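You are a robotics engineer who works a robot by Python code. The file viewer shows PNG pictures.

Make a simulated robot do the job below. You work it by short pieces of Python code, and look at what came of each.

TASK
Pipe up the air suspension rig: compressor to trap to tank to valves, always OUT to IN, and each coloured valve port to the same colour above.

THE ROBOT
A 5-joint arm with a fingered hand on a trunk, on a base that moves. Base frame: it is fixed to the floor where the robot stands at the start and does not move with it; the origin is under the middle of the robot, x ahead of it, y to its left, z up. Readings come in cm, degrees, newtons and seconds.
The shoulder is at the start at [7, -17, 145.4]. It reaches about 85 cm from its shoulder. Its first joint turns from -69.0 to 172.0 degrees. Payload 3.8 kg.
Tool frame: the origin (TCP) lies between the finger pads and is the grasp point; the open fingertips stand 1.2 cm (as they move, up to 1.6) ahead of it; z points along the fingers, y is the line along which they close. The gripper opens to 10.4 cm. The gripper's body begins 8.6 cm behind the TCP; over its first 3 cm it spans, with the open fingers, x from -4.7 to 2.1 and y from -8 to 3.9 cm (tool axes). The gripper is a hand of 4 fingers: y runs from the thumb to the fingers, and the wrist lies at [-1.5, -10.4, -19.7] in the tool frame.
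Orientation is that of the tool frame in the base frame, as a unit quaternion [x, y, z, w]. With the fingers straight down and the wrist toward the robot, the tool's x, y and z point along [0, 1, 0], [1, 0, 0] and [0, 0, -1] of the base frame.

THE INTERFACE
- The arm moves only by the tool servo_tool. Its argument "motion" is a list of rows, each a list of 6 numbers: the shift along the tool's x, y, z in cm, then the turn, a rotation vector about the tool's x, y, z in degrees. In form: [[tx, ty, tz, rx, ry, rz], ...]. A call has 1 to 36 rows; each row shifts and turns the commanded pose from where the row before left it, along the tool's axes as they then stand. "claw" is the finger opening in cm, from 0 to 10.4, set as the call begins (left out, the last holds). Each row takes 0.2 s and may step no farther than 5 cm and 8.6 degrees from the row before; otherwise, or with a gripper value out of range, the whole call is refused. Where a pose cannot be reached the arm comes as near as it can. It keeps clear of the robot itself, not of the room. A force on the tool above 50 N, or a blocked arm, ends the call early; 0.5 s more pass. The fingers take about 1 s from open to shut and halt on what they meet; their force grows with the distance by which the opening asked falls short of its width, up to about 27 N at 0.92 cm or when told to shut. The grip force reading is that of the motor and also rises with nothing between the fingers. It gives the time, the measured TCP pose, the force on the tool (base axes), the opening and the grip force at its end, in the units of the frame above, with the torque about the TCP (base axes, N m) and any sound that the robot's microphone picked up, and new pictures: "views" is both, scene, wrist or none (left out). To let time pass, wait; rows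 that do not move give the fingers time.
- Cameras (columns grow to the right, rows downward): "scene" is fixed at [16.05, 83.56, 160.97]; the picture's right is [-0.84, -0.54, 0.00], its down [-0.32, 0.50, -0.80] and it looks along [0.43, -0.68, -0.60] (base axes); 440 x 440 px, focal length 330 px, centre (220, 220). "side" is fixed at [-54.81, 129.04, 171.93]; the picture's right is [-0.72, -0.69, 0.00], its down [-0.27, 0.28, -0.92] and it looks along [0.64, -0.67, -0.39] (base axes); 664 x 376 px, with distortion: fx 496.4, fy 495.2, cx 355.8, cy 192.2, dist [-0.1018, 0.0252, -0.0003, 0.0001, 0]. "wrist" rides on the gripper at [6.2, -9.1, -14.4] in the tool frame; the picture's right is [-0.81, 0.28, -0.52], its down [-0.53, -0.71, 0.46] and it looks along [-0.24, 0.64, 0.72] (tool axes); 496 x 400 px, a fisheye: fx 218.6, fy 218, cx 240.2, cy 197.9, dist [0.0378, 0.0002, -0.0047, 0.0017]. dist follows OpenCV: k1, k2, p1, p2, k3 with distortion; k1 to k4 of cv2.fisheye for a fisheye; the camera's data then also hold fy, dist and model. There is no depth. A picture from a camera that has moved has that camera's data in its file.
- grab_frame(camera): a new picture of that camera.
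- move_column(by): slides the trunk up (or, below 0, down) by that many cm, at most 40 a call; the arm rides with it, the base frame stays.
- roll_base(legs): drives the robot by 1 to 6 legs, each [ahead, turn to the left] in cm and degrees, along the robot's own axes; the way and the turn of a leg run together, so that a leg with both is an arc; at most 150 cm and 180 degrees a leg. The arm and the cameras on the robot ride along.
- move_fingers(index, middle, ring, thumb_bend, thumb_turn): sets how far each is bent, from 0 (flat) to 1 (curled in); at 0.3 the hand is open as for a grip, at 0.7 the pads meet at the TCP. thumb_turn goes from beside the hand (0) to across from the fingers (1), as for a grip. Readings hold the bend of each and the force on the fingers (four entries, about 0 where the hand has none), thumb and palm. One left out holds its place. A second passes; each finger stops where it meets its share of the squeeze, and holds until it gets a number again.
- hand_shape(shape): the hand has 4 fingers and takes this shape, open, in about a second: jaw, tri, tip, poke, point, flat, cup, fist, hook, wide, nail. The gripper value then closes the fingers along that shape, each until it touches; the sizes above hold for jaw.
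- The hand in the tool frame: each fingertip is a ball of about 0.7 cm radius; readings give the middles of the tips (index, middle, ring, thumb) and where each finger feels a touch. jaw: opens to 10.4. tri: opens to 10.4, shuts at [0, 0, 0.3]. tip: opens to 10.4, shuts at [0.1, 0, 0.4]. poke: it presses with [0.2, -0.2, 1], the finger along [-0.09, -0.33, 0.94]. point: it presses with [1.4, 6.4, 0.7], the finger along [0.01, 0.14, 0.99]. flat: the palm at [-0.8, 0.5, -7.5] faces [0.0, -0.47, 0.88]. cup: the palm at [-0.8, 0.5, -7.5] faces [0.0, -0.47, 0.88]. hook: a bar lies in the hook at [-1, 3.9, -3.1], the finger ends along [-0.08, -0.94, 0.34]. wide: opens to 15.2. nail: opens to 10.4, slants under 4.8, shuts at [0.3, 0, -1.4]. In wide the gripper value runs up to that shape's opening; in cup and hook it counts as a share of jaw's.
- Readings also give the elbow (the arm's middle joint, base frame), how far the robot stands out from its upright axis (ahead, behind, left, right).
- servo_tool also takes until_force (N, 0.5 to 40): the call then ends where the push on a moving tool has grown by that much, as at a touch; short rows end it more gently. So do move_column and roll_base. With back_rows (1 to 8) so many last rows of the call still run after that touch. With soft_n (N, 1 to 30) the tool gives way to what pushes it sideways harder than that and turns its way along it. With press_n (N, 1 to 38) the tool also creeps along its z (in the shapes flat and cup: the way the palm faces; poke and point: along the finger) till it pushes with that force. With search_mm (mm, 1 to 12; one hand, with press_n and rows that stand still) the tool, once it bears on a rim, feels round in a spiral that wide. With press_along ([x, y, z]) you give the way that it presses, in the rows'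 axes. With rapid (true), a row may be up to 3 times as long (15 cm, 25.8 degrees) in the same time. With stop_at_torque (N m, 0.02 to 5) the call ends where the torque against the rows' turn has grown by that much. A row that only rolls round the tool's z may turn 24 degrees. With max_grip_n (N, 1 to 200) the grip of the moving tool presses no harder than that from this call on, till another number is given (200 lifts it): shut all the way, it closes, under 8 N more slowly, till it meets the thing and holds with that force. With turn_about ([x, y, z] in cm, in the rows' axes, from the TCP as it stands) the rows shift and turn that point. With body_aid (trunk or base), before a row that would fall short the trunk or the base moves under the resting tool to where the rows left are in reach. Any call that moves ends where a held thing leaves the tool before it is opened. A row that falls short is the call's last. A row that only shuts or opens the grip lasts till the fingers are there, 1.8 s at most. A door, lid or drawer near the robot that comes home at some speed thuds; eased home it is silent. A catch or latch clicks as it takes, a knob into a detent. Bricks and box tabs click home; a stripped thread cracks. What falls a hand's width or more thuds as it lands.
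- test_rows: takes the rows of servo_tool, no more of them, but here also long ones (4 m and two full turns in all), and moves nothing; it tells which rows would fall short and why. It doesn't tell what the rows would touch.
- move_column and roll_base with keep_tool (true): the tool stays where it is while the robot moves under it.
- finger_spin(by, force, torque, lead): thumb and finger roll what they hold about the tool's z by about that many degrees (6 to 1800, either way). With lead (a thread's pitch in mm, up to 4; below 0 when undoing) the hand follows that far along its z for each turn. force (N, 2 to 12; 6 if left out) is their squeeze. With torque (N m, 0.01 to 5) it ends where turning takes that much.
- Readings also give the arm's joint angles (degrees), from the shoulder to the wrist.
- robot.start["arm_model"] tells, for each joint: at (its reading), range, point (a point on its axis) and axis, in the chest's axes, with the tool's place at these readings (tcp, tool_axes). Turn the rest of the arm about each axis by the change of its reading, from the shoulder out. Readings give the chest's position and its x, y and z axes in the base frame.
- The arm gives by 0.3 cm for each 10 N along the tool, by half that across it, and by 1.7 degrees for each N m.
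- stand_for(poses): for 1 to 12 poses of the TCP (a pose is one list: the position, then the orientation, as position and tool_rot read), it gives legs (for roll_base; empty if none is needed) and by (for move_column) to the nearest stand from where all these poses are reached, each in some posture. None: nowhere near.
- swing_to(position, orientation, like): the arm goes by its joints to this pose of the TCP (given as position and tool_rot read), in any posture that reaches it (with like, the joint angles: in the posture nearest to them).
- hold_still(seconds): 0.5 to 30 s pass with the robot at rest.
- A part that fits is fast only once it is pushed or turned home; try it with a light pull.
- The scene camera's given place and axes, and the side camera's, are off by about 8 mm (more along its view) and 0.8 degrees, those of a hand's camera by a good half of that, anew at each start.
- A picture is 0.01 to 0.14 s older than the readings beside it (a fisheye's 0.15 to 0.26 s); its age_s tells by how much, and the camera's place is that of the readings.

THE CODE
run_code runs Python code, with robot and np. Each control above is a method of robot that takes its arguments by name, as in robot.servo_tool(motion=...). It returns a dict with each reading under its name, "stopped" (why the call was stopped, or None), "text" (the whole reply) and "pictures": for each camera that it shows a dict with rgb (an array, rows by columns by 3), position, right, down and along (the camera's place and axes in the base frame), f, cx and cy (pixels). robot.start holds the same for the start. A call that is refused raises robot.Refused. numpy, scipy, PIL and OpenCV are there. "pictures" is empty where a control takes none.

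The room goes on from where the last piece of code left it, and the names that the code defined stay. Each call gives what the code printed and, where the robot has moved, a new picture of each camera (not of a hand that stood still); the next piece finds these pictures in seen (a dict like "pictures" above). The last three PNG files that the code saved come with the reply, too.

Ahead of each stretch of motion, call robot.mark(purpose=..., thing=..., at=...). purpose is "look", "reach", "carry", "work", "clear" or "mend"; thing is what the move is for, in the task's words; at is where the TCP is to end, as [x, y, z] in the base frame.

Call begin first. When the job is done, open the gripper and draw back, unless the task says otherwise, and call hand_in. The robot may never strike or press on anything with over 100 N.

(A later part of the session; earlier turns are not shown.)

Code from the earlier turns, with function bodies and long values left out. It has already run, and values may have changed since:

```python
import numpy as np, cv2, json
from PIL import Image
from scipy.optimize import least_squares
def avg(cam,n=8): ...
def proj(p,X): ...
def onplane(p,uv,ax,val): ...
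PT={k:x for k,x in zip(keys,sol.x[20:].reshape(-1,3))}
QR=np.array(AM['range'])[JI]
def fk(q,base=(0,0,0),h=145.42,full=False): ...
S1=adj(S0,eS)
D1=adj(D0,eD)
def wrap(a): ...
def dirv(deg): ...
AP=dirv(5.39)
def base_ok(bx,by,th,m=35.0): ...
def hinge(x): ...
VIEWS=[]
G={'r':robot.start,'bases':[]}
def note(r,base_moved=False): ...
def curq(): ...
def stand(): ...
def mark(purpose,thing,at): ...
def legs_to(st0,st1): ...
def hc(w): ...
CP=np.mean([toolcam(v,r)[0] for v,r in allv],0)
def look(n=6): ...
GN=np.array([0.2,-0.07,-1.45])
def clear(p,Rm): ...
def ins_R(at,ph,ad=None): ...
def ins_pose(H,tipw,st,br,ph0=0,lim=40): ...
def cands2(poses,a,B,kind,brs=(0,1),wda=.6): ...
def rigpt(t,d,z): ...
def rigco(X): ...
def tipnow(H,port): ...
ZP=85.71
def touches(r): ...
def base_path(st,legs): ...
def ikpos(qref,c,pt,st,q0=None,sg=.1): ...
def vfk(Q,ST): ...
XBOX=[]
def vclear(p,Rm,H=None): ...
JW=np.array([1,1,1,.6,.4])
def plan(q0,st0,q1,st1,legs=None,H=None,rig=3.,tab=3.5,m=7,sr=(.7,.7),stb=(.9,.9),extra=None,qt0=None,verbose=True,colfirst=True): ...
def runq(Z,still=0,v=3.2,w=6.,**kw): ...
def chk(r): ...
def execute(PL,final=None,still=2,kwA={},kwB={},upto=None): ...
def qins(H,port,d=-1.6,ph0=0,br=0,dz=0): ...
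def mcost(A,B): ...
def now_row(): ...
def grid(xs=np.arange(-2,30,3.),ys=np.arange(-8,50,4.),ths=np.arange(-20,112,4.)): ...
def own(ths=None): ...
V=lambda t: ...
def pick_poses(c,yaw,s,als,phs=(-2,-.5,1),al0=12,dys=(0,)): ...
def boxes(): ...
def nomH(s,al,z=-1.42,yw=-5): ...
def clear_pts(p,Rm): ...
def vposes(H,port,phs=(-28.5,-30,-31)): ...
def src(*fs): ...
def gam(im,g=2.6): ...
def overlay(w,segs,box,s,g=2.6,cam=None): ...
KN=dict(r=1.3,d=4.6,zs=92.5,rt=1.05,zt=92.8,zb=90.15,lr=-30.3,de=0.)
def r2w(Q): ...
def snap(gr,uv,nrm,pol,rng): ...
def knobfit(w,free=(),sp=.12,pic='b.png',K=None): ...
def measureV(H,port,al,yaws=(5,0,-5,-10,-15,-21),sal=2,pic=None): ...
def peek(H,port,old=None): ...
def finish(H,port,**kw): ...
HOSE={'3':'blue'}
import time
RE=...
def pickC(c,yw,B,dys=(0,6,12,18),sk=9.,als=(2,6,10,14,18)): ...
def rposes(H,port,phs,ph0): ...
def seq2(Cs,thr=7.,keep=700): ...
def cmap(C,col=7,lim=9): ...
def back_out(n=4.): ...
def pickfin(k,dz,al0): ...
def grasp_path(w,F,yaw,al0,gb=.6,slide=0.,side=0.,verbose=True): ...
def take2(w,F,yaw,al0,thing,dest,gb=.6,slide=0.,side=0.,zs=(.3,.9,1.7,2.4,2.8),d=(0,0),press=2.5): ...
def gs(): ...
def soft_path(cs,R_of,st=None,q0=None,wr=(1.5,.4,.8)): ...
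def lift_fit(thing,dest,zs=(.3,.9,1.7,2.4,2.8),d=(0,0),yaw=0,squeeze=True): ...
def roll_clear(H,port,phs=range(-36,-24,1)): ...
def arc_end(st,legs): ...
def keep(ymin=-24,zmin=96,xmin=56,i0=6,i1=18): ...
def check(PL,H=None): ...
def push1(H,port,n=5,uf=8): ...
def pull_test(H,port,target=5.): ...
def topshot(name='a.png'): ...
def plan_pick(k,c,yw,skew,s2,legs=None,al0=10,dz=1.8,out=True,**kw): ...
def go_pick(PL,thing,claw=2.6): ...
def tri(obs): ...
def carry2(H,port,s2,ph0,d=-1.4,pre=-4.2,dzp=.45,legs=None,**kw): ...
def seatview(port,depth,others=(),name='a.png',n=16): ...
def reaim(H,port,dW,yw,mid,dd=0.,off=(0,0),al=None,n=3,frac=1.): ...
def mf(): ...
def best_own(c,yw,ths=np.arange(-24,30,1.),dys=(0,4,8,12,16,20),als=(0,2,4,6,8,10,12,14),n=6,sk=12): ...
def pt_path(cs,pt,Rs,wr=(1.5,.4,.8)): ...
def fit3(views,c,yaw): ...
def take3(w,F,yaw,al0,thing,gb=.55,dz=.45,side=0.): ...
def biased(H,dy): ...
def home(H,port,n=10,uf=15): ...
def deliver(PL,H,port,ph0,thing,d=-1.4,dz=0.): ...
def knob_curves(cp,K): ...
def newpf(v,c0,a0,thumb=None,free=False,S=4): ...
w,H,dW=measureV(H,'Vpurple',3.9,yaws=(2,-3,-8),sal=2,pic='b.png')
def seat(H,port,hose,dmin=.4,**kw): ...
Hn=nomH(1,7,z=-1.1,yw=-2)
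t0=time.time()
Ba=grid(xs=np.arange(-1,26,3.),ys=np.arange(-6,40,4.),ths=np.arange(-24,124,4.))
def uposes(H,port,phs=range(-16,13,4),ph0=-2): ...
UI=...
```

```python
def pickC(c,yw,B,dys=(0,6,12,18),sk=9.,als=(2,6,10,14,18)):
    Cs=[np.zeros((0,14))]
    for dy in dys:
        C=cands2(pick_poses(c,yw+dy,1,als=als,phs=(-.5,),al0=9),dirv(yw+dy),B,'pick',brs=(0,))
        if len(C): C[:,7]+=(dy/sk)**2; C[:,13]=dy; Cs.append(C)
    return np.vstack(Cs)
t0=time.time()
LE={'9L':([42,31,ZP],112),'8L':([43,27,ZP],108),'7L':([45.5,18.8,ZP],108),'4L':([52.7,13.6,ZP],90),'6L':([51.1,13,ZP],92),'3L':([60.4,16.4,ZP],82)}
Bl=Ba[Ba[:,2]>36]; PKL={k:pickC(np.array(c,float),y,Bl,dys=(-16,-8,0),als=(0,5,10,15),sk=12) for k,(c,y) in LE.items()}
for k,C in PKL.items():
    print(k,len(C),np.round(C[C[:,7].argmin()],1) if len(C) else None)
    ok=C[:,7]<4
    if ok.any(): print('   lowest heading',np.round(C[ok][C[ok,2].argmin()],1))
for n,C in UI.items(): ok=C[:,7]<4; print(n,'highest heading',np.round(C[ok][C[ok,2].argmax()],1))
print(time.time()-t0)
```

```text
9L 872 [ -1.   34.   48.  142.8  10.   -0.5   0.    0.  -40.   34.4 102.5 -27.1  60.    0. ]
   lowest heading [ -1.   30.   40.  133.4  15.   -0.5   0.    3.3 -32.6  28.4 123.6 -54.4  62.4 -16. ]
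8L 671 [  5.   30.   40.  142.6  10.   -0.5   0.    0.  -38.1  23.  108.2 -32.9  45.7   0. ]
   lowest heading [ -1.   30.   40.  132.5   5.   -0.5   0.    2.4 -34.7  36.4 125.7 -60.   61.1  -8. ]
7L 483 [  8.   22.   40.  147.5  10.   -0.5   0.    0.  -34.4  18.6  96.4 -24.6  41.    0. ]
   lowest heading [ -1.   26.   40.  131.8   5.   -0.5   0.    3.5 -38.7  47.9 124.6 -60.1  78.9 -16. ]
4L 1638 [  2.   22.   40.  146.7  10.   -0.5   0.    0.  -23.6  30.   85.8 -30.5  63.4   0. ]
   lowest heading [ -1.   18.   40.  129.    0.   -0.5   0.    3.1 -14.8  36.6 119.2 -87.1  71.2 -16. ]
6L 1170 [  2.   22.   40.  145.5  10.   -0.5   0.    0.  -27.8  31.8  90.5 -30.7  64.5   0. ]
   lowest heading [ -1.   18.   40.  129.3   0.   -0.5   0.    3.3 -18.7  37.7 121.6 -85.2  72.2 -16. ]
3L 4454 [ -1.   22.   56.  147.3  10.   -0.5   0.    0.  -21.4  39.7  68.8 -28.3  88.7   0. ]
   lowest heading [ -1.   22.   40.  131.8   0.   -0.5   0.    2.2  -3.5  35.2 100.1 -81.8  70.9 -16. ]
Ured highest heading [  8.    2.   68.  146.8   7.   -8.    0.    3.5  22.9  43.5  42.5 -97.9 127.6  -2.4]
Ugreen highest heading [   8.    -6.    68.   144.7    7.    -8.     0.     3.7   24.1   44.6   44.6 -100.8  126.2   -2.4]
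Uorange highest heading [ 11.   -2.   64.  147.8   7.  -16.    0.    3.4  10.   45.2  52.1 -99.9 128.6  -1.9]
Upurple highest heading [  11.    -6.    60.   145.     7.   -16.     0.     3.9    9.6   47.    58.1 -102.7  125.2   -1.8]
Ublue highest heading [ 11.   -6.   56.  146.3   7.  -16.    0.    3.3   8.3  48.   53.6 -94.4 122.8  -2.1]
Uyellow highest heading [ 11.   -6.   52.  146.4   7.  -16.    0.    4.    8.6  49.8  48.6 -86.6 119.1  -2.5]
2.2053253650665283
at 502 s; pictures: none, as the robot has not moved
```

```python
t0=time.time()
Ba=grid(xs=np.arange(-1,26,3.),ys=np.arange(-2,38,4.),ths=np.arange(-20,76,4.))
Bl=Ba[Ba[:,2]>=8]; PKL={k:pickC(np.array(c,float),y,Bl,dys=(-8,0,8),als=(5,10),sk=10) for k,(c,y) in LE.items()}
RE['5R']=(np.array([49.2,-28.2,ZP]),-96)
for k in('8R','9R','5R'): PKL[k]=pickC(*RE[k],Ba[Ba[:,2]<=28],dys=(4,10,16),als=(2,6,10,14),sk=14)
UI={n:cands2(uposes(Hn,n,phs=range(-12,13,4)),AP,Bl,'ins',brs=(0,),wda=1.6) for n in('Ured','Ugreen','Uorange','Upurple','Ublue','Uyellow')}
UI['Vgreen']=cands2(rposes(Hn,'Vgreen',(-15.5,-16.5),-16),AP,Bl,'ins',brs=(0,),wda=1.6); UI['Vin']=cands2(rposes(Hn,'Vin',(-6,-4,-2,0,2),-2),AP,Bl,'ins',brs=(0,),wda=1.6); UI['Kout']=cands2(uposes(Hn,'Kout',phs=range(-6,13,3),ph0=2),AP,Bl,'ins',brs=(0,),wda=1.6)
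def seq3(Cs,held,thr=4.,keep=1500,wt=1/14.):
    prev=now_row(); acc=np.zeros(1); back=[]
    for C,hd in zip(Cs,held):
        C=C[C[:,7]<max(thr,C[:,7].min()+2)]; best=np.full(len(C),np.inf); arg=np.zeros(len(C),int)
        for i in range(0,len(C),1000):
            B=C[i:i+1000]; M=acc[:,None]+mcost(prev,B)
            if hd:
                A_=prev[:,None]; dx,dy=B[None,:,0]-A_[...,0],B[None,:,1]-A_[...,1]; az=np.degrees(np.arctan2(dy,dx)); tn=np.minimum(*[np.abs(wrap(z-A_[...,2]))+np.abs(wrap(B[None,:,2]-z)) for z in(az,az+180)])
                M=M+wt*np.where(np.hypot(dx,dy)>.6,tn,np.abs(B[None,:,2]-A_[...,2]))
            arg[i:i+1000]=M.argmin(0); best[i:i+1000]=M.min(0)
        best+=C[:,7]; k=np.argsort(best)[:keep]; back.append((C[k],arg[k])); prev,acc=C[k],best[k]
    j=0; out=[]
    for C,arg in back[::-1]: out.append(C[j]); j=arg[j]
    out=np.array(out[::-1]); print('total %.1f'%acc[0]); return out
ORD=[('8R','Vgreen'),('9R','Vin'),('9L','Kout'),('8L','Ugreen'),('7L','Ured'),('4L','Uyellow'),('6L','Uorange'),('5R','Upurple'),('3L','Ublue')]
SQ=seq3(sum([[PKL[k],UI[n]] for k,n in ORD],[]),[0,1]*9)
for nm,r in zip(sum(map(list,ORD),[]),SQ): print('%-8s'%nm,np.round(r[[0,1,2,3,4,5,7,8,9,10,11,12,13]],1))
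print(time.time()-t0)
```

```text
total 97.6
8R       [  8.   30.    8.  145.6  10.   -0.5   2.1  14.5  23.9  50.4 -98.2 157.3  16. ]
Vgreen   [  8.   30.   44.  127.3   7.  -15.5   3.   11.9  53.2  58.  -91.8 110.2  -2.7]
9R       [  8.   30.    4.  144.8  14.   -0.5   1.4  16.6  28.   44.2 -93.3 157.6  10. ]
Vin      [  8.   30.   40.  134.3   7.   -2.    2.   22.5  43.2  47.6 -82.5 107.6  -2.1]
9L       [  8.   30.   40.  146.9  10.   -0.5   0.5 -34.8  11.1 100.3 -27.3  30.8   0. ]
Kout     [  8.   30.   40.  138.2   7.    9.    1.3  28.3  32.6  46.8 -83.7 111.8  -1.4]
8L       [  8.   30.   40.  147.2   5.   -0.5   0.8 -36.7  16.4  99.5 -25.9  29.9   8. ]
Ugreen   [  8.   30.   36.  140.6   7.   -4.    2.4  24.4  46.8  53.8 -87.7 101.3  -2.4]
7L       [  8.   30.   36.  140.3  10.   -0.5   0.1 -47.2  37.  110.5 -25.9  57.    0. ]
Ured     [  8.   30.   36.  139.    7.    0.    1.8  26.   42.7  63.4 -98.1 103.   -1.9]
4L       [ -1.   10.   44.  137.9  10.   -0.5   0.1 -15.7  28.  102.6 -56.   62.5   0. ]
Uyellow  [ 17.   18.   20.  137.5   7.   -4.    2.3  28.5  47.   54.7 -80.9  86.6  -2.3]
6L       [ 17.   18.   28.  137.2  10.   -0.5   1.9 -39.2  14.9 122.5 -45.2  34.7   8. ]
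Uorange  [ 17.   18.   28.  147.    7.    4.    0.8  16.   35.1  71.4 -92.9 105.9  -1.1]
5R       [ 17.   18.    0.  147.3  10.   -0.5   2.6  17.2  22.9  42.8 -94.1 159.7  16. ]
Upurple  [ 11.   18.   32.  139.    7.   -4.    2.   23.8  46.4  59.6 -90.5  98.9  -2.2]
3L       [ 11.   18.   32.  138.6  10.   -0.5   0.7 -16.   19.2 105.2 -53.7  46.6   8. ]
Ublue    [ 11.   18.   32.  137.6   7.   -8.    3.8  24.6  51.5  50.9 -82.4  95.4  -2.9]
3.1236441135406494
at 502 s; pictures: none, as the robot has not moved
```

```python
res=[]
for xy in[(8,30),(9,28),(10,28),(11,28),(10,26),(11,26),(12,26),(12,24),(10,30),(8,28)]:
    Bq=np.array([(*xy,t) for t in np.arange(-12,66,2.)]); Bq=Bq[base_ok(*Bq.T)]
    if not len(Bq): continue
    row=[]
    for k in('8R','9R'): C=pickC(*RE[k],Bq[Bq[:,2]<=24],dys=(4,8,12,16),als=(2,5,8,11,14),sk=14); row.append((round(C[:,7].min(),1),int(C[C[:,7].argmin(),13])) if len(C) else None)
    for k in('9L','8L','7L'): C=pickC(np.array(LE[k][0],float),LE[k][1],Bq[Bq[:,2]>=24],dys=(-8,0,8),als=(5,10),sk=10); row.append((round(C[:,7].min(),1),int(C[C[:,7].argmin(),2])) if len(C) else None)
    for n,ps in(('Vgreen',rposes(Hn,'Vgreen',(-16,),-16)),('Vin',rposes(Hn,'Vin',(-4,-2,0),-2)),('Kout',uposes(Hn,'Kout',phs=(-3,0,3,6),ph0=2)),('Ugreen',uposes(Hn,'Ugreen',phs=(-8,-4,0,4))),('Ured',uposes(Hn,'Ured',phs=(-8,-4,0,4)))):
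        C=cands2(ps,AP,Bq,'ins',brs=(0,),wda=1.6); row.append((round(C[:,7].min(),1),int(C[C[:,7].argmin(),2])) if len(C) else None)
    print(xy,[None if r is None else (float(r[0]),r[1]) for r in row])
print(legs_to(stand(),[10,28,4]))
```

```text
(8, 30) [(2.0, 12), (1.1, 12), (0.5, 40), (0.6, 30), (0.1, 38), (3.0, 44), (1.7, 38), (0.8, 44), (2.1, 32), (1.5, 38)]
(9, 28) [(1.8, 12), (1.2, 8), (0.9, 48), (0.7, 44), (0.0, 38), (2.3, 46), (1.4, 38), (0.7, 46), (1.7, 34), (1.2, 38)]
(10, 28) [(1.7, 12), (1.1, 12), (1.8, 46), (0.7, 44), (0.0, 38), (2.0, 46), (1.1, 38), (0.6, 46), (1.5, 32), (1.0, 38)]
(10, 26) [(2.3, 16), (1.0, 8), (4.0, 38), None, (0.0, 38), (1.9, 48), (1.1, 40), (0.6, 44), (1.3, 34), (0.9, 40)]
(11, 26) [(2.0, 12), (1.0, 8), (1.7, 46), (1.7, 42), (0.0, 36), (1.6, 48), (0.9, 40), (0.5, 48), (1.2, 34), (0.8, 40)]
(12, 24) [(3.0, 16), (0.9, 8), None, None, (0.0, 36), (1.3, 50), (0.7, 42), (0.4, 50), (0.9, 36), (0.9, 44)]
(8, 28) [(2.0, 16), (1.2, 8), (0.7, 48), (0.8, 44), (0.0, 40), (2.7, 46), (1.6, 40), (0.8, 46), (2.0, 34), (1.4, 40)]
[[0.0, -117.03], [-14.73, 0.0], [0.0, 56.01]]
at 502 s; pictures: none, as the robot has not moved
```

```python
Bq=np.array([(9.7,28.2,t) for t in np.arange(-6,20,1.)]); C=pickC(*RE['8R'],Bq,dys=(8,10,12,14),als=(2,4,6,8,10,12),sk=14); C=C[np.argsort(C[:,7])]; print(np.round(C[:6],1))
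r=C[C[:,4]>=6][0]; print(r)
PL=plan_pick('8R',*RE['8R'],r[13],r[:4],al0=r[4],tab=6)
```

```text
[[   9.7   28.2    3.   146.2    4.    -0.5    0.     1.8   18.8   19.7   46.8 -100.1  155.1   12. ]
 [   9.7   28.2    4.   146.8    4.    -0.5    0.     1.8   17.9   20.2   46.5  -98.6  154.1   14. ]
 [   9.7   28.2    6.   147.4    8.    -0.5    0.     1.8   16.2   20.8   46.5  -97.1  159.6   12. ]
 [   9.7   28.2    4.   147.2    6.    -0.5    0.     1.8   19.4   19.8   43.2  -97.4  158.5   10. ]
 [   9.7   28.2    5.   147.8    6.    -0.5    0.     1.8   18.5   20.2   42.9  -95.8  157.5   12. ]
 [   9.7   28.2    5.   146.6    6.    -0.5    0.     1.8   15.8   20.7   49.7  -99.4  156.2   14. ]]
[  9.7   28.2    6.   147.41   8.    -0.5    0.     1.78  16.2   20.82  46.5  -97.08 159.56  12.  ]
al 8.0 s*ph -0.5 dyaw 0.0 cost 0.0 [ 16.  21.  47. -97. 160.]
cost 69 legs [[0.0, -116.6], [-15.07, 0.0], [0.0, 57.58]] qt [ -21.   44.   86. -108.  144.]
[[  79.4   -4.6   88.6    1.4    1.2  -82.4  -58.8  -16.2   42.6   57.6  -96.9  134.1]
 [  77.6   -4.2   90.     2.5    2.6  -88.5  -56.5  -22.8   43.6   68.6 -101.5  126.5]
 [  76.8   -1.4   91.8    3.     4.3  -81.6  -58.   -25.4   44.4   78.4 -106.5  130. ]
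 [  78.1    3.8   93.     3.2    5.8  -62.1  -62.8  -22.9   44.7   84.3 -108.3  139.3]
 [  78.6    6.8   97.9    3.    10.9  -49.1  -65.   -20.6   43.8   85.9 -107.6  144.3]
 [  56.7  -30.7   97.9   15.5   10.9  -91.3  -65.   -20.6   43.8   85.9 -107.6  144.3]
 [  13.2  -43.6   97.9    7.6   10.9 -135.5  -65.   -20.6   43.8   85.9 -107.6  144.3]
 [ -21.8  -25.4   97.9   21.9   10.9 -165.7  -65.   -20.6   43.8   85.9 -107.6  144.3]
 [   8.8  -32.1   97.9   20.1   10.9 -130.7  -65.   -20.6   43.8   85.9 -107.6  144.3]
 [  32.1  -27.8   97.9   21.2   10.9 -108.1  -65.   -20.6   43.8   85.9 -107.6  144.3]
 [  37.4  -23.9   95.6   24.8    9.1  -93.8  -69.6  -10.1   37.9   80.9 -107.6  149.9]
 [  42.3  -19.6   93.7   29.1    7.7  -81.6  -72.6   -0.3   32.    74.6 -107.9  155.2]
 [  45.8  -14.8   91.7   26.3    5.8  -77.3  -76.2    8.2   26.3   66.3 -107.9  159. ]]
column moves (by, rig, table) [(np.float64(4.9), np.float64(3.0), np.float64(6.0)), (np.float64(0.0), np.float64(21.2), np.float64(10.9))]
at 502 s; pictures: none, as the robot has not moved
```

```python
sd=avg('side',6); Image.fromarray(cv2.resize(sd['rgb'][150:376,440:664],None,fx=4,fy=4,interpolation=cv2.INTER_CUBIC)).save('a.png')
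for uv,z in(((658,290),90),((658,290),80),((576,340),65),((576,340),50)): print(uv,z,np.round(onplane(D1,np.array(uv,float),2,z)))
v351=[v for v,r in VIEWS if abs(r['time_s']-350.7)<.3][0]; v397=[v for v,r in VIEWS if abs(r['time_s']-397.2)<.3][0]; v441=[v for v,r in VIEWS if abs(r['time_s']-440.9)<.3][0]
print('bench corner',tri([(hc(v351),(275,24)),(hc(v397),(258,27)),(hc(v441),(262,23))]),tri([(hc(v351),(378,105)),(hc(v397),(379,92)),(hc(v441),(380,107))]))
```

```text
(658, 290) 90 [-37. -19.  90.]
(658, 290) 80 [-35. -37.  80.]
(576, 340) 65 [-19. -14.  65.]
(576, 340) 50 [-14. -34.  50.]
bench corner [-39.03 -76.84  88.48] [-46.62 -10.73  88.9 ]
at 502 s; pictures: a.png
```

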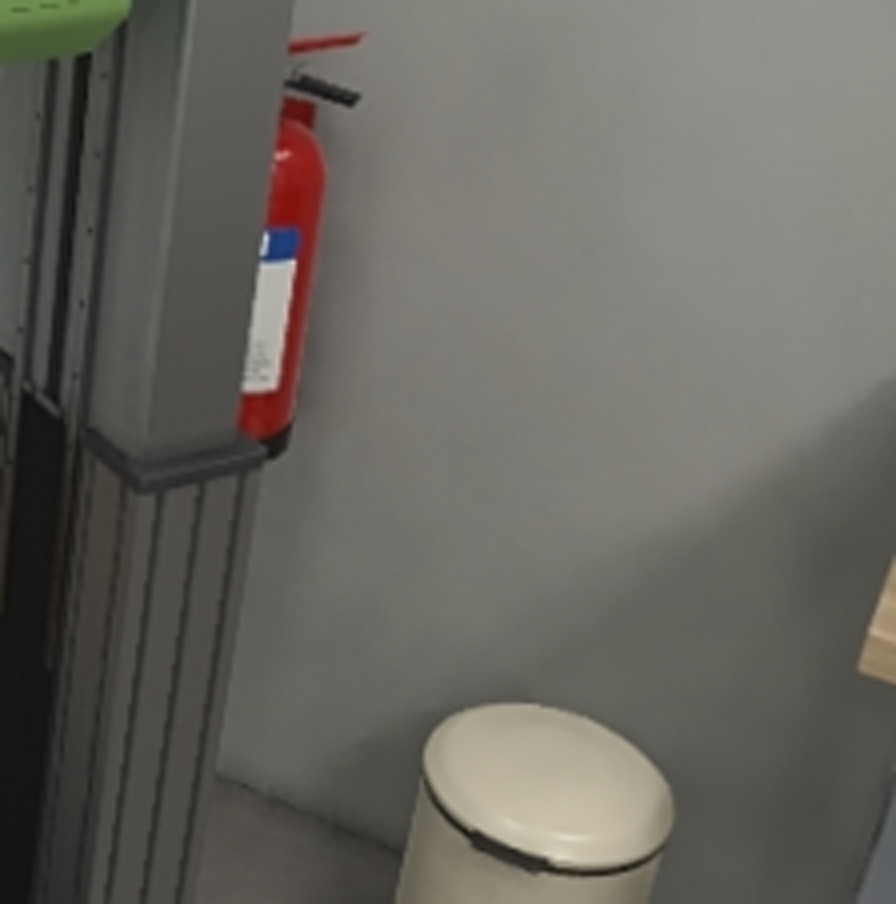

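```python
XBOX[:]=[np.array([[53,140,-60,30,60,99.],[-120,-52,-90,30,40,200],[-120,40,-200,-98,40,125]])]
PL=plan_pick('8R',*RE['8R'],r[13],r[:4],al0=r[4],tab=6,m=9)
```

```text
al 8.0 s*ph -0.5 dyaw 0.0 cost 0.0 [ 16.  21.  47. -97. 160.]
cost 89 legs [[0.0, -116.6], [-15.07, 0.0], [0.0, 57.58]] qt [  -7.   32.   92. -107.  164.]
[[  79.3   -4.6   88.6    1.4    1.2  -81.9  -58.9  -17.1   42.6   58.9  -96.8  133.9]
 [  77.3   -3.5   90.4    2.8    2.9  -83.7  -57.5  -24.4   43.8   72.  -102.3  129.9]
 [  77.6    1.8   92.6    3.     5.3  -65.1  -61.1  -24.3   44.5   82.6 -107.8  140.1]
 [  77.5   11.9   92.5    4.2    6.   -28.2  -66.7  -16.7   40.5   89.1 -108.3  152.8]
 [  75.    23.4   91.7    5.3    6.     9.7  -64.8   -6.8   32.    92.1 -107.4  164.3]
 [  73.6    1.8   96.7    5.7   10.9  -12.4  -64.8   -6.8   32.    92.1 -107.4  164.3]
 [  49.6  -31.    96.7   17.5   10.9  -54.6  -64.8   -6.8   32.    92.1 -107.4  164.3]
 [   9.9  -39.3   96.7    9.6   10.9  -96.8  -64.8   -6.8   32.    92.1 -107.4  164.3]
 [   4.7  -28.    96.7   12.2   10.9  -92.5  -64.8   -6.8   32.    92.1 -107.4  164.3]
 [  44.5  -16.2   96.7   32.1   10.9  -49.3  -64.8   -6.8   32.    92.1 -107.4  164.3]
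 [  45.2  -16.    96.    31.1   10.2  -50.8  -65.7   -4.2   30.9   88.6 -107.4  164.2]
 [  46.6  -15.5   94.7   28.9    9.   -54.5  -68.     1.1   28.9   81.3 -107.5  164.2]
 [  47.5  -14.7   93.5   26.5    7.7  -60.2  -71.     6.2   26.9   73.6 -107.9  163.9]
 [  47.6  -13.2   91.6   24.8    5.9  -69.7  -75.3   10.8   24.6   64.8 -107.5  162.9]]
column moves (by, rig, table) [(np.float64(4.9), np.float64(5.3), np.float64(6.0)), (np.float64(0.0), np.float64(32.1), np.float64(10.9))]
at 502 s; pictures: none, as the robot has not moved
```

```python
w,F=go_pick(PL,'right end of the eighth hose',claw=2.2)
```

```text
rows 15 clear [0.96 0.66] every row is in reach
al 8.4 s*ph -0.5 dyaw 0.0 cost 0.0 [ 15.  21.  48. -98. 160.]
rows 9 clear [24.19  1.75] every row is in reach
t 518.3 stop None p [ 46.62 -10.96  86.01] F [0.1, 1.1, 0.7] T [-0.01, -0.01, -0.02] w 2.22 gf 0.0 q [  13.    21.2   55.  -102.6  161. ] st [  9.88  27.95   6.15 147.39] fkerr [ 0.14  0.02 -0.03] [ 0.   -0.03 -0.05]
   > mean force: [0.39, -0.08, -0.44]
   > joints allow a turn about the tool's z of: [0.0, 0.0]
ff [0.1, 0.0, 0.1, 0.0, 0.0, 0.0] tips [[0.27, 1.91, -1.38], [-0.93, -0.43, -4.69], [-2.52, -0.72, -5.57], [0.32, -1.9, -1.57]] bend [0.72, 0.93, 0.95, 0.5, 1.0]
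plug [ 46.54 -11.5   85.71] moved [-0.23  0.08  0.  ] yaw -84.8 inl 0.72
at 518 s; pictures: scene, wrist, side, a.png, b.png
```

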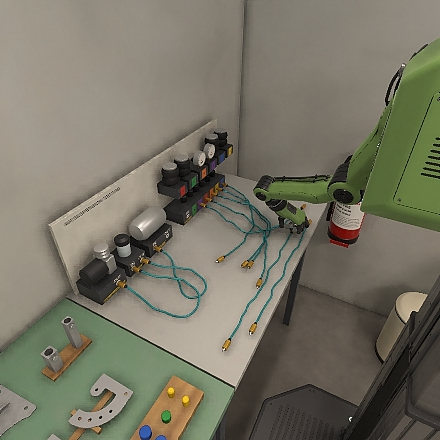

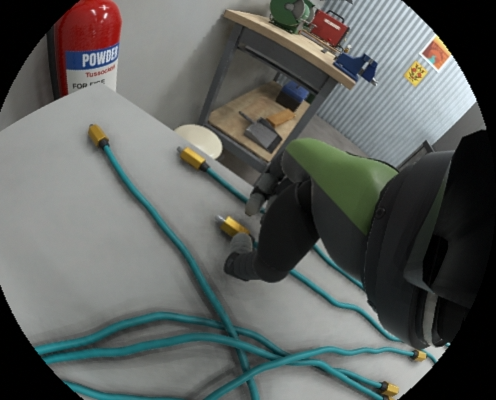

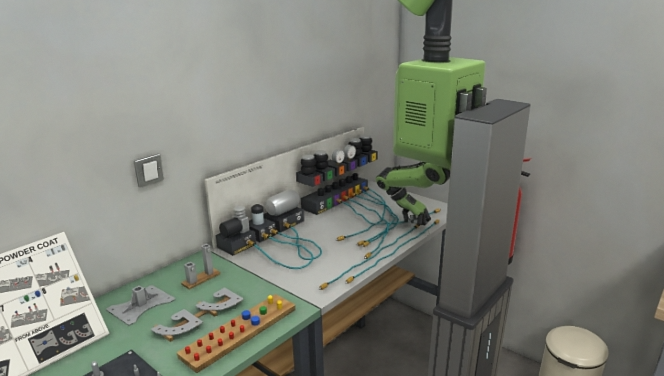

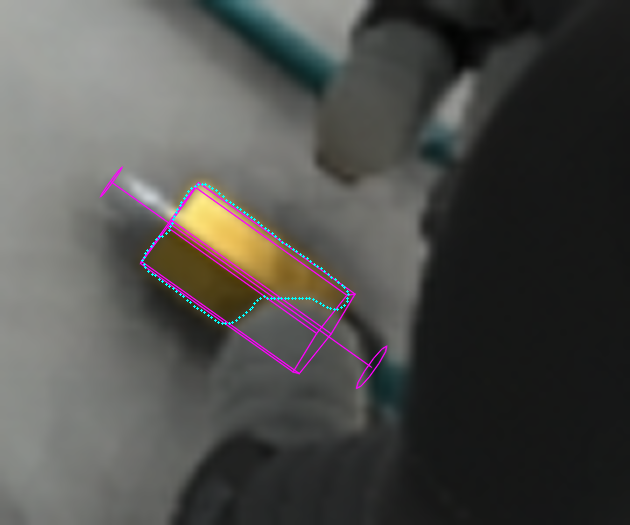

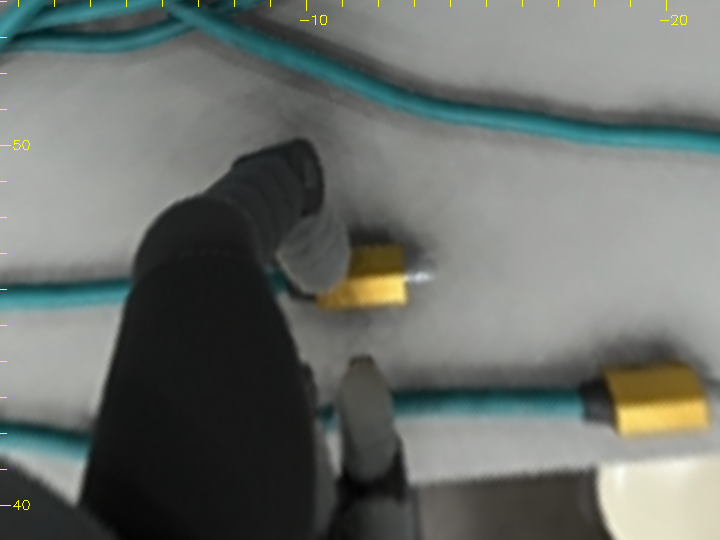

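```python
o=take2(w,F,-73,8,'right end of the eighth hose','the green valve port',gb=.75)
w,H,al=lift_fit('right end of the eighth hose','the green valve port',yaw=0,d=(1,0),squeeze=False)
roll_clear(H,'Vgreen',range(-21,-11))
for d in(-1,0,.9,1.25): Rm=ins_R(H['a'],-16); print(d,clear_pts(PT['Vgreen']+d*AP-Rm@H['tip'],Rm),np.round(rigco(PT['Vgreen']+d*AP+Rm@(CP-H['tip'])),1))
C=cands2(vposes(H,'Vgreen',phs=(-16,)),AP,own(np.arange(36,58,2.)),'ins',brs=(0,),wda=100.); print(np.round(C[:,[2,3,7,8,9,10,11,12,13]],1))
```

```text
al 8.3 s*ph -0.5 dyaw 0.0 cost 0.0 [ 15.  20.  49. -98. 160.]
down [-0.9, -0.5, 2.0] [None, None, None, None] [ 46.42 -10.85  85.87]
t 521.7 w 0.9 gf 9.8 touch [0.28, 0.75, -1.37] [0.2, -0.66, -1.51] F [-0.3  0.3  3.1] tips [0.32, 0.93, -1.4] [0.31, -1.34, -1.49]
t 523.2 w 0.69 gf 27.2 touch [0.4, 0.61, -1.54] [0.22, -0.69, -1.48] F [ 0.   0.1 -1. ] tips [0.45, 0.92, -1.42] [0.32, -1.21, -1.65]
photo al 6.2 yaw 0.6 roll -13 x [0.59 0.02 0.02] sd [1.6 1.5] tip [ 2.97 -0.03 -1.2 ] noise 36 [(6, 113), (11, 414), (6, 113)]
al0 8.6 mid [ 0.3  -0.08 -1.51]
Vgreen [(-21, -0.4, 0.6), (-20, -0.2, 0.7), (-19, -0.0, 0.7), (-18, 0.1, 0.8), (-17, 0.3, 0.8), (-16, 0.5, 0.9), (-15, 0.6, 0.9), (-14, 0.6, 1.0), (-13, 0.4, 1.1), (-12, 0.2, 1.1)]
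-1 rig 0.53 (pt 11) table 0.89 (pt 2) [ 7.9  0.6 98.1]
0 rig 0.52 (pt 11) table 0.89 (pt 2) [ 7.9  1.6 98.1]
0.9 rig 0.52 (pt 11) table 0.89 (pt 2) [ 7.9  2.5 98.1]
1.25 rig 0.52 (pt 11) table 0.89 (pt 2) [ 7.9  2.9 98.1]
[[  42.   124.4   49.9    9.9   53.1   70.4 -100.5  107.8   -2.3]
 [  44.   128.2   49.2    7.8   51.8   64.4  -94.9  111.2   -2.2]
 [  46.   131.3   49.1    6.6   50.7   58.6  -89.8  113.7   -2.1]
 [  48.   133.8   49.1    6.    49.8   52.6  -85.   115.8   -2.2]
 [  50.   135.9   49.3    5.9   49.2   46.6  -80.4  117.4   -2.3]
 [  52.   137.6   50.1    6.2   48.7   40.4  -75.9  118.7   -2.6]]
at 523 s; pictures: scene, wrist, side, a.png
```

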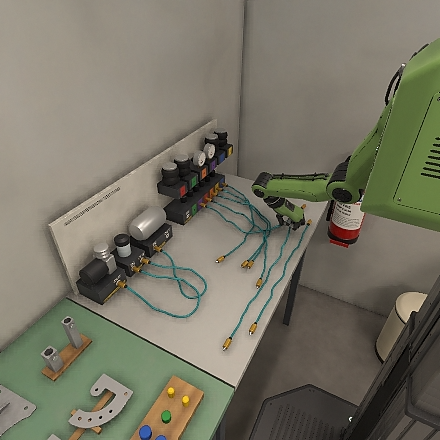

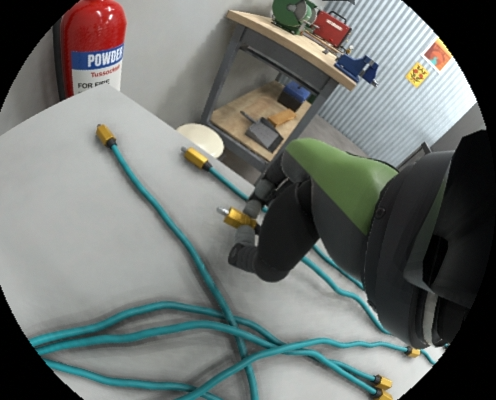

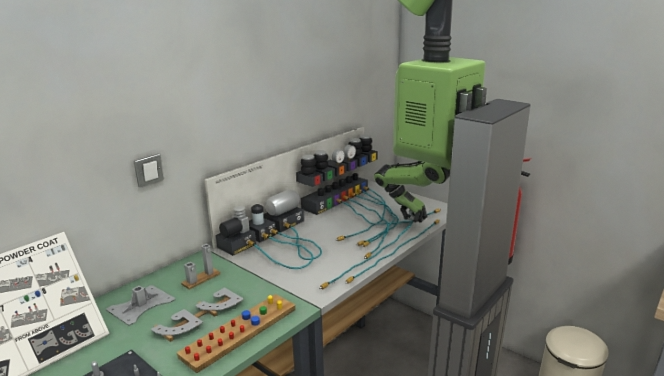

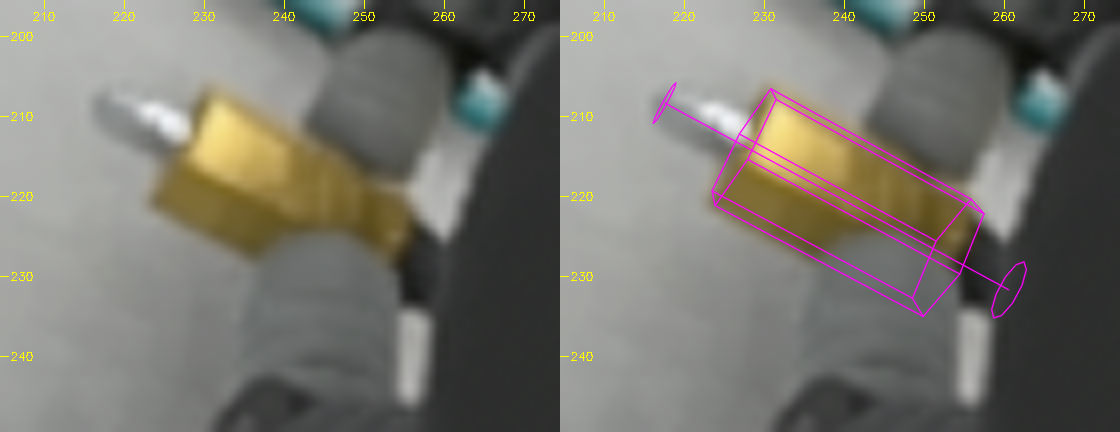

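```python
v478=[v for v,r in VIEWS if abs(r['time_s']-477.8)<.3][0]
def capsule(l0,l1,d,z,r):
    out=[]
    for l,rr in [(l0-r*np.sin(a),r*np.cos(a)) for a in np.radians([0,25,50,70])]+[(l1+r*np.sin(a),r*np.cos(a)) for a in np.radians([0,25,50,70])]:
        out.append([rigpt(l,d+rr*np.cos(t),z+rr*np.sin(t)) for t in np.linspace(0,2*np.pi,40)])
    return out
segs=capsule(14.3,19.6,5,94.2,4.0)+[[rigpt(5.7,0,z) for z in np.linspace(97.9,102.1,12)],[rigpt(5.7,d,97.9) for d in np.linspace(0,9,20)],[rigpt(5.7,d,102.1) for d in np.linspace(0,9,20)]]
Image.fromarray(overlay(v478,segs,(140,0,400,150),4,g=1.)).save('a.png')
sc=avg('scene',8); im=cv2.resize(sc['rgb'][160:260,110:210],None,fx=8,fy=8,interpolation=cv2.INTER_CUBIC)
for sg in segs:
    for q in (proj(S1,np.array(sg))-[110,160]+.5)*8-.5: cv2.circle(im,(int(q[0]),int(q[1])),1,(255,0,255),-1)
Image.fromarray(im).save('b.png')
```

```text
at 523 s; pictures: a.png, b.png
```

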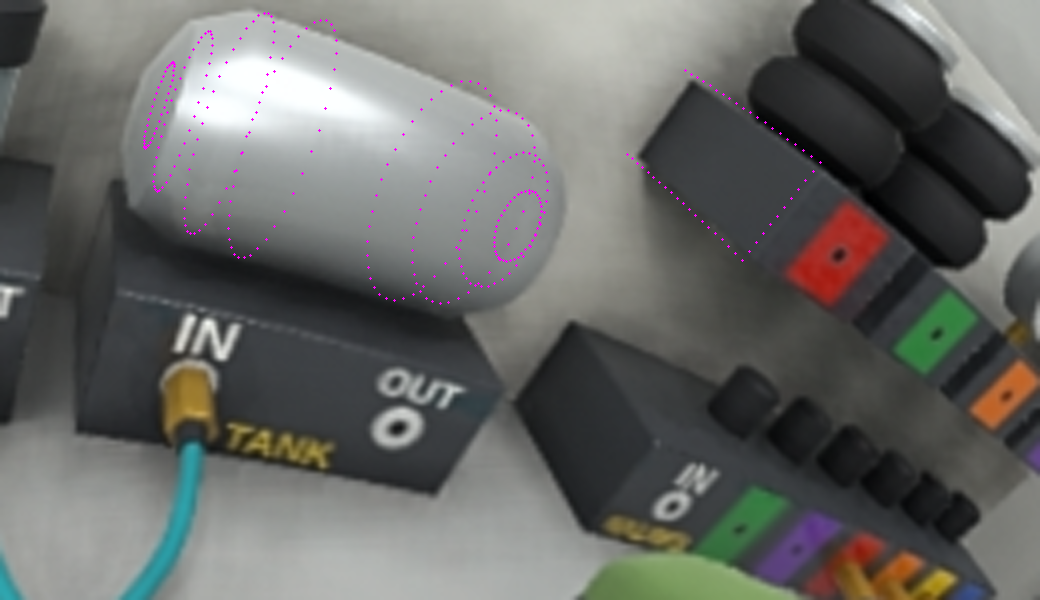

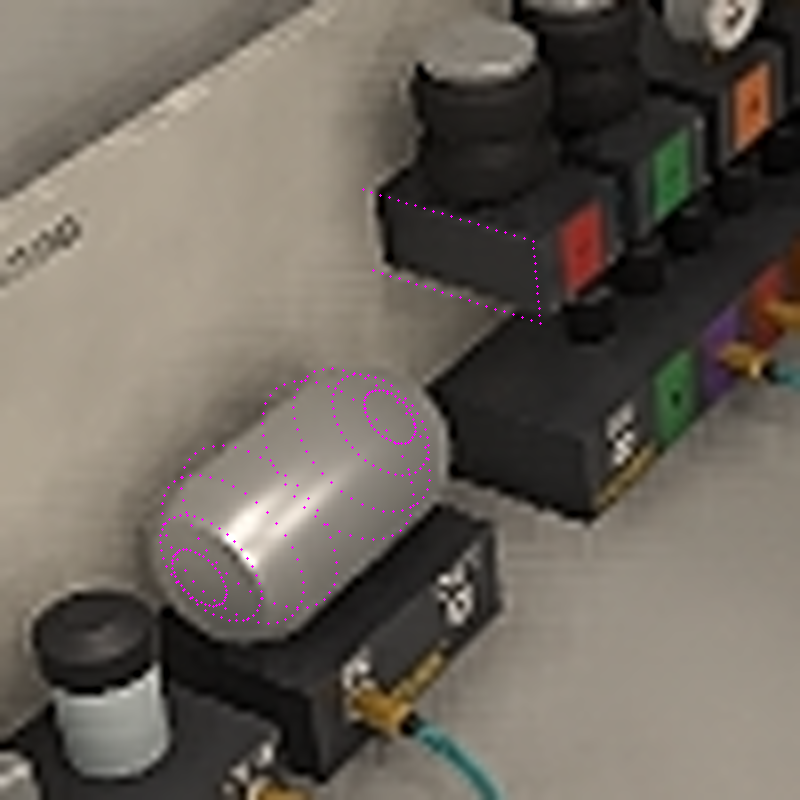

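```python
C=cands2(vposes(H,'Vgreen',phs=(-15.7,)),AP,own(np.array([48.,50])),'ins',brs=(0,),wda=100.); s2=C[0,:4]; print(s2)
PL=carry2(H,'Vgreen',s2,-16,extra=keep(ymin=-20,xmin=47,zmin=98))
print([round(ins_pose(H,PT['Vgreen']+d*AP,s2,0,-16)[2],1) for d in(-1.4,0,1.3)])
```

```text
[  9.87  27.99  48.   134.08]
roll -21.4
cost 72 legs [[0, 41.8719833872714]] qt [  -0.   43.  101. -108.  158.]
[[  48.7  -12.5   90.5   24.     4.8  -71.8    5.9   12.1   23.6   62.3 -105.3  160. ]
 [  50.7  -15.5   95.2   24.9    9.5  -68.5   12.2    8.7   28.2   74.1 -106.9  159.3]
 [  52.5  -18.1  100.5   26.2   14.7  -64.2   19.3    5.3   33.5   85.4 -107.5  158.8]
 [  53.9  -20.   106.3   27.2   20.5  -58.8   26.9    1.8   39.6   96.1 -107.6  158.4]
 [  54.4  -20.7  109.4   26.4   23.6  -55.6   30.9   -0.    43.   101.1 -107.6  158.3]
 [  61.   -13.7  109.4   21.    23.6  -47.2   30.9   -0.    43.   101.1 -107.6  158.3]
 [  67.7   -3.7  109.4   13.9   23.6  -36.7   30.9   -0.    43.   101.1 -107.6  158.3]
 [  71.7    5.1  109.4    9.6   23.6  -28.3   30.9   -0.    43.   101.1 -107.6  158.3]
 [  74.9   16.7  109.4    8.    23.6  -17.9   30.9   -0.    43.   101.1 -107.6  158.3]
 [  75.5   21.5   96.1    4.3   10.3  -13.7   30.9   -0.    43.   101.1 -107.6  158.3]
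 [  76.4   13.3   95.5    4.1    9.5   -8.1   28.6   -4.3   48.9   94.  -108.3  153.7]
 [  76.2    7.    93.4    4.9    6.9   -3.7   21.4   -7.3   51.    85.6 -106.   146.5]
 [  76.     2.3   90.8    3.8    3.9    0.1   12.    -8.1   51.4   76.5 -100.7  136.8]]
column moves (by, rig, table) [(np.float64(0.0), np.float64(23.5), np.float64(2.6)), (np.float64(-13.2), np.float64(4.3), np.float64(10.3))]
roll -19.5
roll -18.0
B fine: rig [4.3 3.8 3.3 2.9 2.6 2.3 2.2 2.1 1.6 1.2 0.8 0.6 0.4 0.3] tab [4.4 3.9 3.4 2.9 2.4 1.9 1.5 1.1 1.  0.9 0.8 0.8 0.8 0.8]
[-18.0, -16.2, -14.4]
at 523 s; pictures: none, as the robot has not moved
```

```python
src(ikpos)
def q_at(c,H,st,q0,yaw=None,pitch=5,roll=0):
    def f(q):
        p,Rm=vfk(q,st); a=Rm[0]@H['a']
        return np.r_[(p[0]+Rm[0]@GN-c)/.1,(q-q0)*JW/25,(np.degrees(np.arcsin(a[2]))-pitch)/8,0 if yaw is None else wrap(np.degrees(np.arctan2(a[1],a[0]))-yaw)/15,hinge(8-np.minimum(q-QR[:,0],QR[:,1]-q))**2/4]
    return least_squares(f,q0,x_scale=10).x
def turn_check(q,st,legs,H):
    Bp=np.array(base_path(st,legs)); Bp=Bp[np.linspace(0,len(Bp)-1,6).round().astype(int)]; S=np.c_[Bp,np.full(len(Bp),st[3])]; p,Rm=vfk(np.tile(q,(len(S),1)),S); cr,ct=vclear(p,Rm,H); a=Rm@H['a']
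    print(np.round(q)); print(np.round(np.c_[p+Rm@GN,cr.min(1),ct.min(1),np.degrees(np.arctan2(a[:,1],a[:,0])),np.degrees(np.arcsin(a[:,2]))],1))
st=stand(); qa=q_at(np.array([52.5,-16.5,95.]),H,st,curq(),yaw=-55); legs=[[0,48-st[2]]]; turn_check(qa,st,legs,H)
PL2=plan(qa,np.r_[st[:2],48,st[3]],qins(H,'Vgreen',-4.2,-16,dz=.45)(s2),s2,None,H,rig=4.,tab=4.,verbose=2,sr=(.7,.45),m=8,extra=keep(ymin=-4,xmin=60,zmin=92)); check(PL2,H)
```

```text
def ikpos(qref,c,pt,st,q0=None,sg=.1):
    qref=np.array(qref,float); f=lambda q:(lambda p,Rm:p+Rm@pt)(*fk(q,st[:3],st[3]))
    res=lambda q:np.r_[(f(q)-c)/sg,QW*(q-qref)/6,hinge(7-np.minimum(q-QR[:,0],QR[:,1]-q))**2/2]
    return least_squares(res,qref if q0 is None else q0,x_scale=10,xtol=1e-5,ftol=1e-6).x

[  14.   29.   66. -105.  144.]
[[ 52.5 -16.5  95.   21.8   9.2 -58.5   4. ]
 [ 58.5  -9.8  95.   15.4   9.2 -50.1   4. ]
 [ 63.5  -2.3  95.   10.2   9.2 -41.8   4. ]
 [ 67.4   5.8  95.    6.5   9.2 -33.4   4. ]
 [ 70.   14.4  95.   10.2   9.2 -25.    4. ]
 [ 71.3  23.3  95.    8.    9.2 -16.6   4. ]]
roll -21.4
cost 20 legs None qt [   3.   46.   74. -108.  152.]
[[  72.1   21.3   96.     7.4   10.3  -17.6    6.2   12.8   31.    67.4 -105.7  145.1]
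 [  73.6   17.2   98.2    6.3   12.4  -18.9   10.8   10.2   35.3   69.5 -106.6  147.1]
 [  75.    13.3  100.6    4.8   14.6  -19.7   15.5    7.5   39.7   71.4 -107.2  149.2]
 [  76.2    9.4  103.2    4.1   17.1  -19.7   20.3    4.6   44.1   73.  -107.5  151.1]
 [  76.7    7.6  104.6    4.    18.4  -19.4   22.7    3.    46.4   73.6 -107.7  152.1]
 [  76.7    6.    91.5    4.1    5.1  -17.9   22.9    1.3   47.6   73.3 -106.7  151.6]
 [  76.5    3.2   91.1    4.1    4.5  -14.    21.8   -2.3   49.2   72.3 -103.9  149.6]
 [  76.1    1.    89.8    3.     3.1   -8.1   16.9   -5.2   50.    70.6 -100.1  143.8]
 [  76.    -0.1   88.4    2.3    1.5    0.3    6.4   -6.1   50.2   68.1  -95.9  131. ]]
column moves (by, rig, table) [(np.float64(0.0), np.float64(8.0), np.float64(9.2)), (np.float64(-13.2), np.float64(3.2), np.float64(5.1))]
at 523 s; pictures: none, as the robot has not moved
```

```python
def deliver(PL,H,port,ph0,thing,d=-1.4,dz=0.,uf=None):
    fin=qins(H,port,d,ph0,dz=dz); s2=PL['st1']; mark('carry',thing,fk(fin(s2),s2[:3],s2[3])[0]); execute(PL,fin,kwB=dict(until_force=uf) if uf else {}); gs()
mark('carry','eighth hose to the green valve port',PT['Vgreen']-4.3*AP)
runq(np.linspace(curq(),qa,3)); chk(note(robot.roll_base(legs=legs),True)); st=stand()
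C=cands2(vposes(H,'Vgreen',phs=(-15.8,)),AP,st[None,:3],'ins',brs=(0,),wda=100.); s2=C[0,:4]; print(s2)
PL=carry2(H,'Vgreen',s2,-16,extra=keep(ymin=-4,xmin=60,zmin=92),verbose=0)
deliver(PL,H,'Vgreen',-16,'eighth hose to the green valve port',uf=6)
w=look(12); sc=topshot('b.png')
```

```text
rows 6 clear [21.79  2.62] every row is in reach
[  9.96  28.02  48.12 134.25]
roll -21.5
column moves (by, rig, table) [(np.float64(0.0), np.float64(7.8), np.float64(9.3)), (np.float64(-13.1), np.float64(3.2), np.float64(5.2))]
roll -19.6
roll -18.1
B fine: rig [2.7 2.6 2.4 2.3 2.3 2.2 2.1 2.1 1.6 1.2 0.8 0.5 0.3 0.2] tab [2.5 2.2 2.  1.8 1.5 1.4 1.2 1.1 1.  0.9 0.8 0.8 0.8 0.8]
roll -18.1
rows 9 clear [3.99 9.35] every row is in reach
roll -18.0
rows 12 clear [0.25 0.79] every row is in reach
t 537.1 stop None p [78.92 -0.57 86.15] F [0.7, -0.2, -0.2] T [0.01, -0.02, -0.01] w 0.69 gf 27.2 q [  0.9  49.7  58.1 -88.  119. ] st [  9.93  28.05  48.08 134.25] fkerr [ 0.02 -0.1   0.01] [ 0.03 -0.15 -0.02]
   > mean force: [-0.15, 0.08, -0.35]
   > touch: [[0.41, 0.64, -1.52], -, -, [0.29, -0.68, -1.48]]
   > joints allow a turn about the tool's z of: [10.0, -10.0]
ff [23.1, 0.1, 0.0, 0.1, 23.3, 0.0] tips [[0.38, 0.84, -1.42], [-0.83, -0.18, -5.93], [-2.51, -0.55, -6.58], [0.4, -1.17, -1.51]] bend [0.75, 1.0, 1.0, 0.5, 1.0]
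t 537.1 w 0.69 gf 27.2 touch [0.41, 0.64, -1.52] [0.29, -0.68, -1.48] F [ 0.1 -0.1 -0.4] tips [0.38, 0.84, -1.42] [0.4, -1.17, -1.51]
[(60.41, 16.44, 4.0), (51.8, 13.65, 8.4), (49.02, -27.92, 3.7), (44.78, 18.75, 3.9), (43.24, -19.09, 3.0), (42.14, 34.29, 3.1), (38.61, 33.92, 3.9), (34.77, -21.19, 9.2)]
at 537 s; pictures: scene, wrist, side, b.png
```

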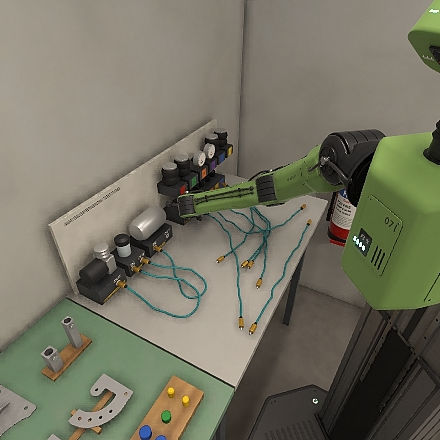

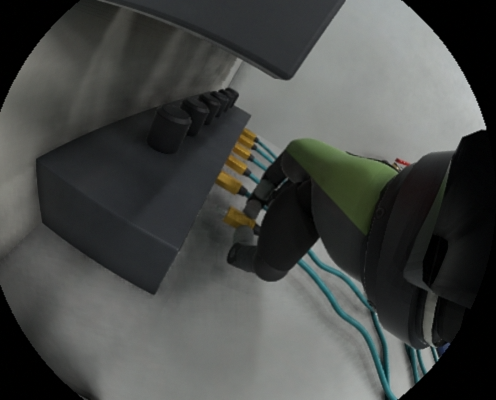

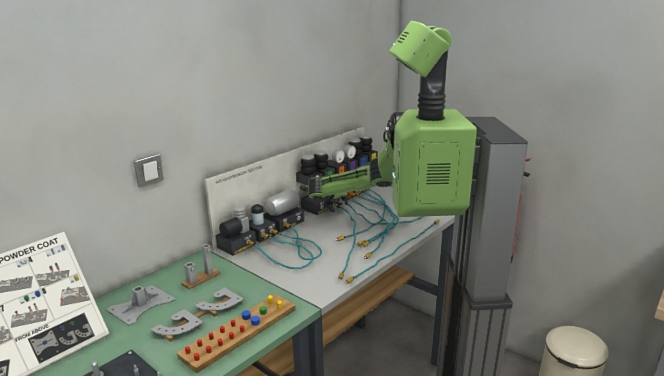

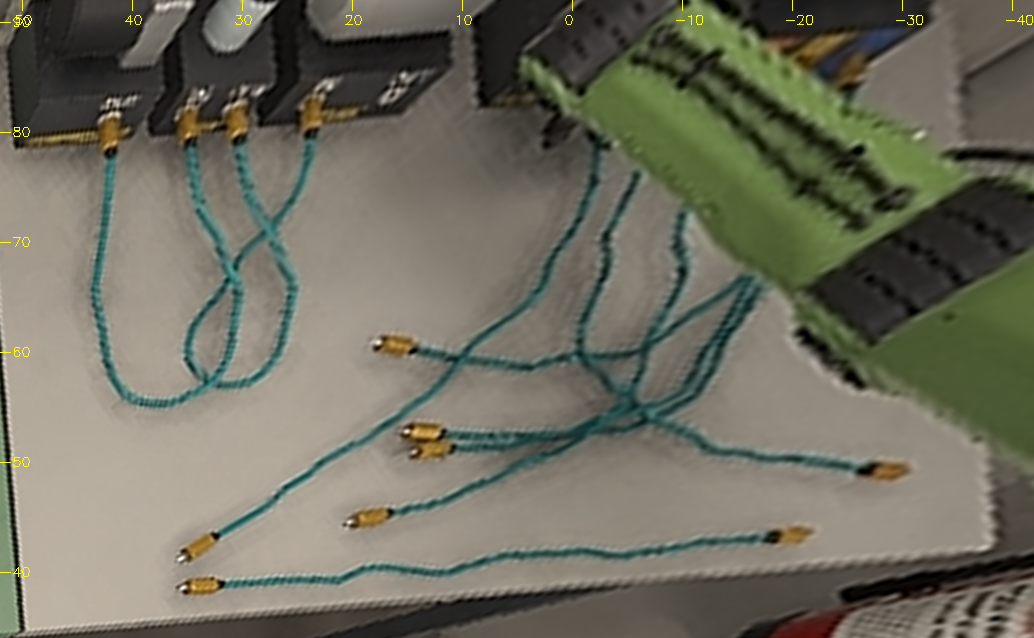

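```python
_kc=knob_curves
def knob_curves(cp,K):
    out=_kc(cp,K)
    if cp[0]>4.5:
        out.append(('leftV',np.c_[np.full(12,K['ll']),np.zeros(12),np.linspace(85.4,89.8,12)],np.array([0,-1,0.]),1))
        out.append(('leftB',np.c_[np.full(12,K['ll']),np.linspace(.4,7,12),np.full(12,K['z0'])],np.array([1,0,0.]),1))
    return out
KN['z0']=85.0
for t in(489.6,493.3,495.6):
    v=[v for v,r in VIEWS if abs(r['time_s']-t)<.3][-1]; knobfit(v,free=('ll',),sp=.25,pic=None)
x=knobfit(w,free=('ll',),sp=.25,pic='b.png')
```

```text
knob fit [ 0.23  0.17 -0.06  3.34] sd [0.06 0.01 0.02 0.06] rms 0.69 n 109
knob fit [0.35 0.12 0.08 3.36] sd [0.07 0.01 0.02 0.06] rms 0.68 n 108
knob fit [0.31 0.11 0.01 3.35] sd [0.07 0.01 0.02 0.06] rms 0.72 n 106
knob fit [0.29 0.05 0.05 3.31] sd [0.08 0.01 0.04 0.07] rms 0.52 n 100
at 537 s; pictures: b.png
```

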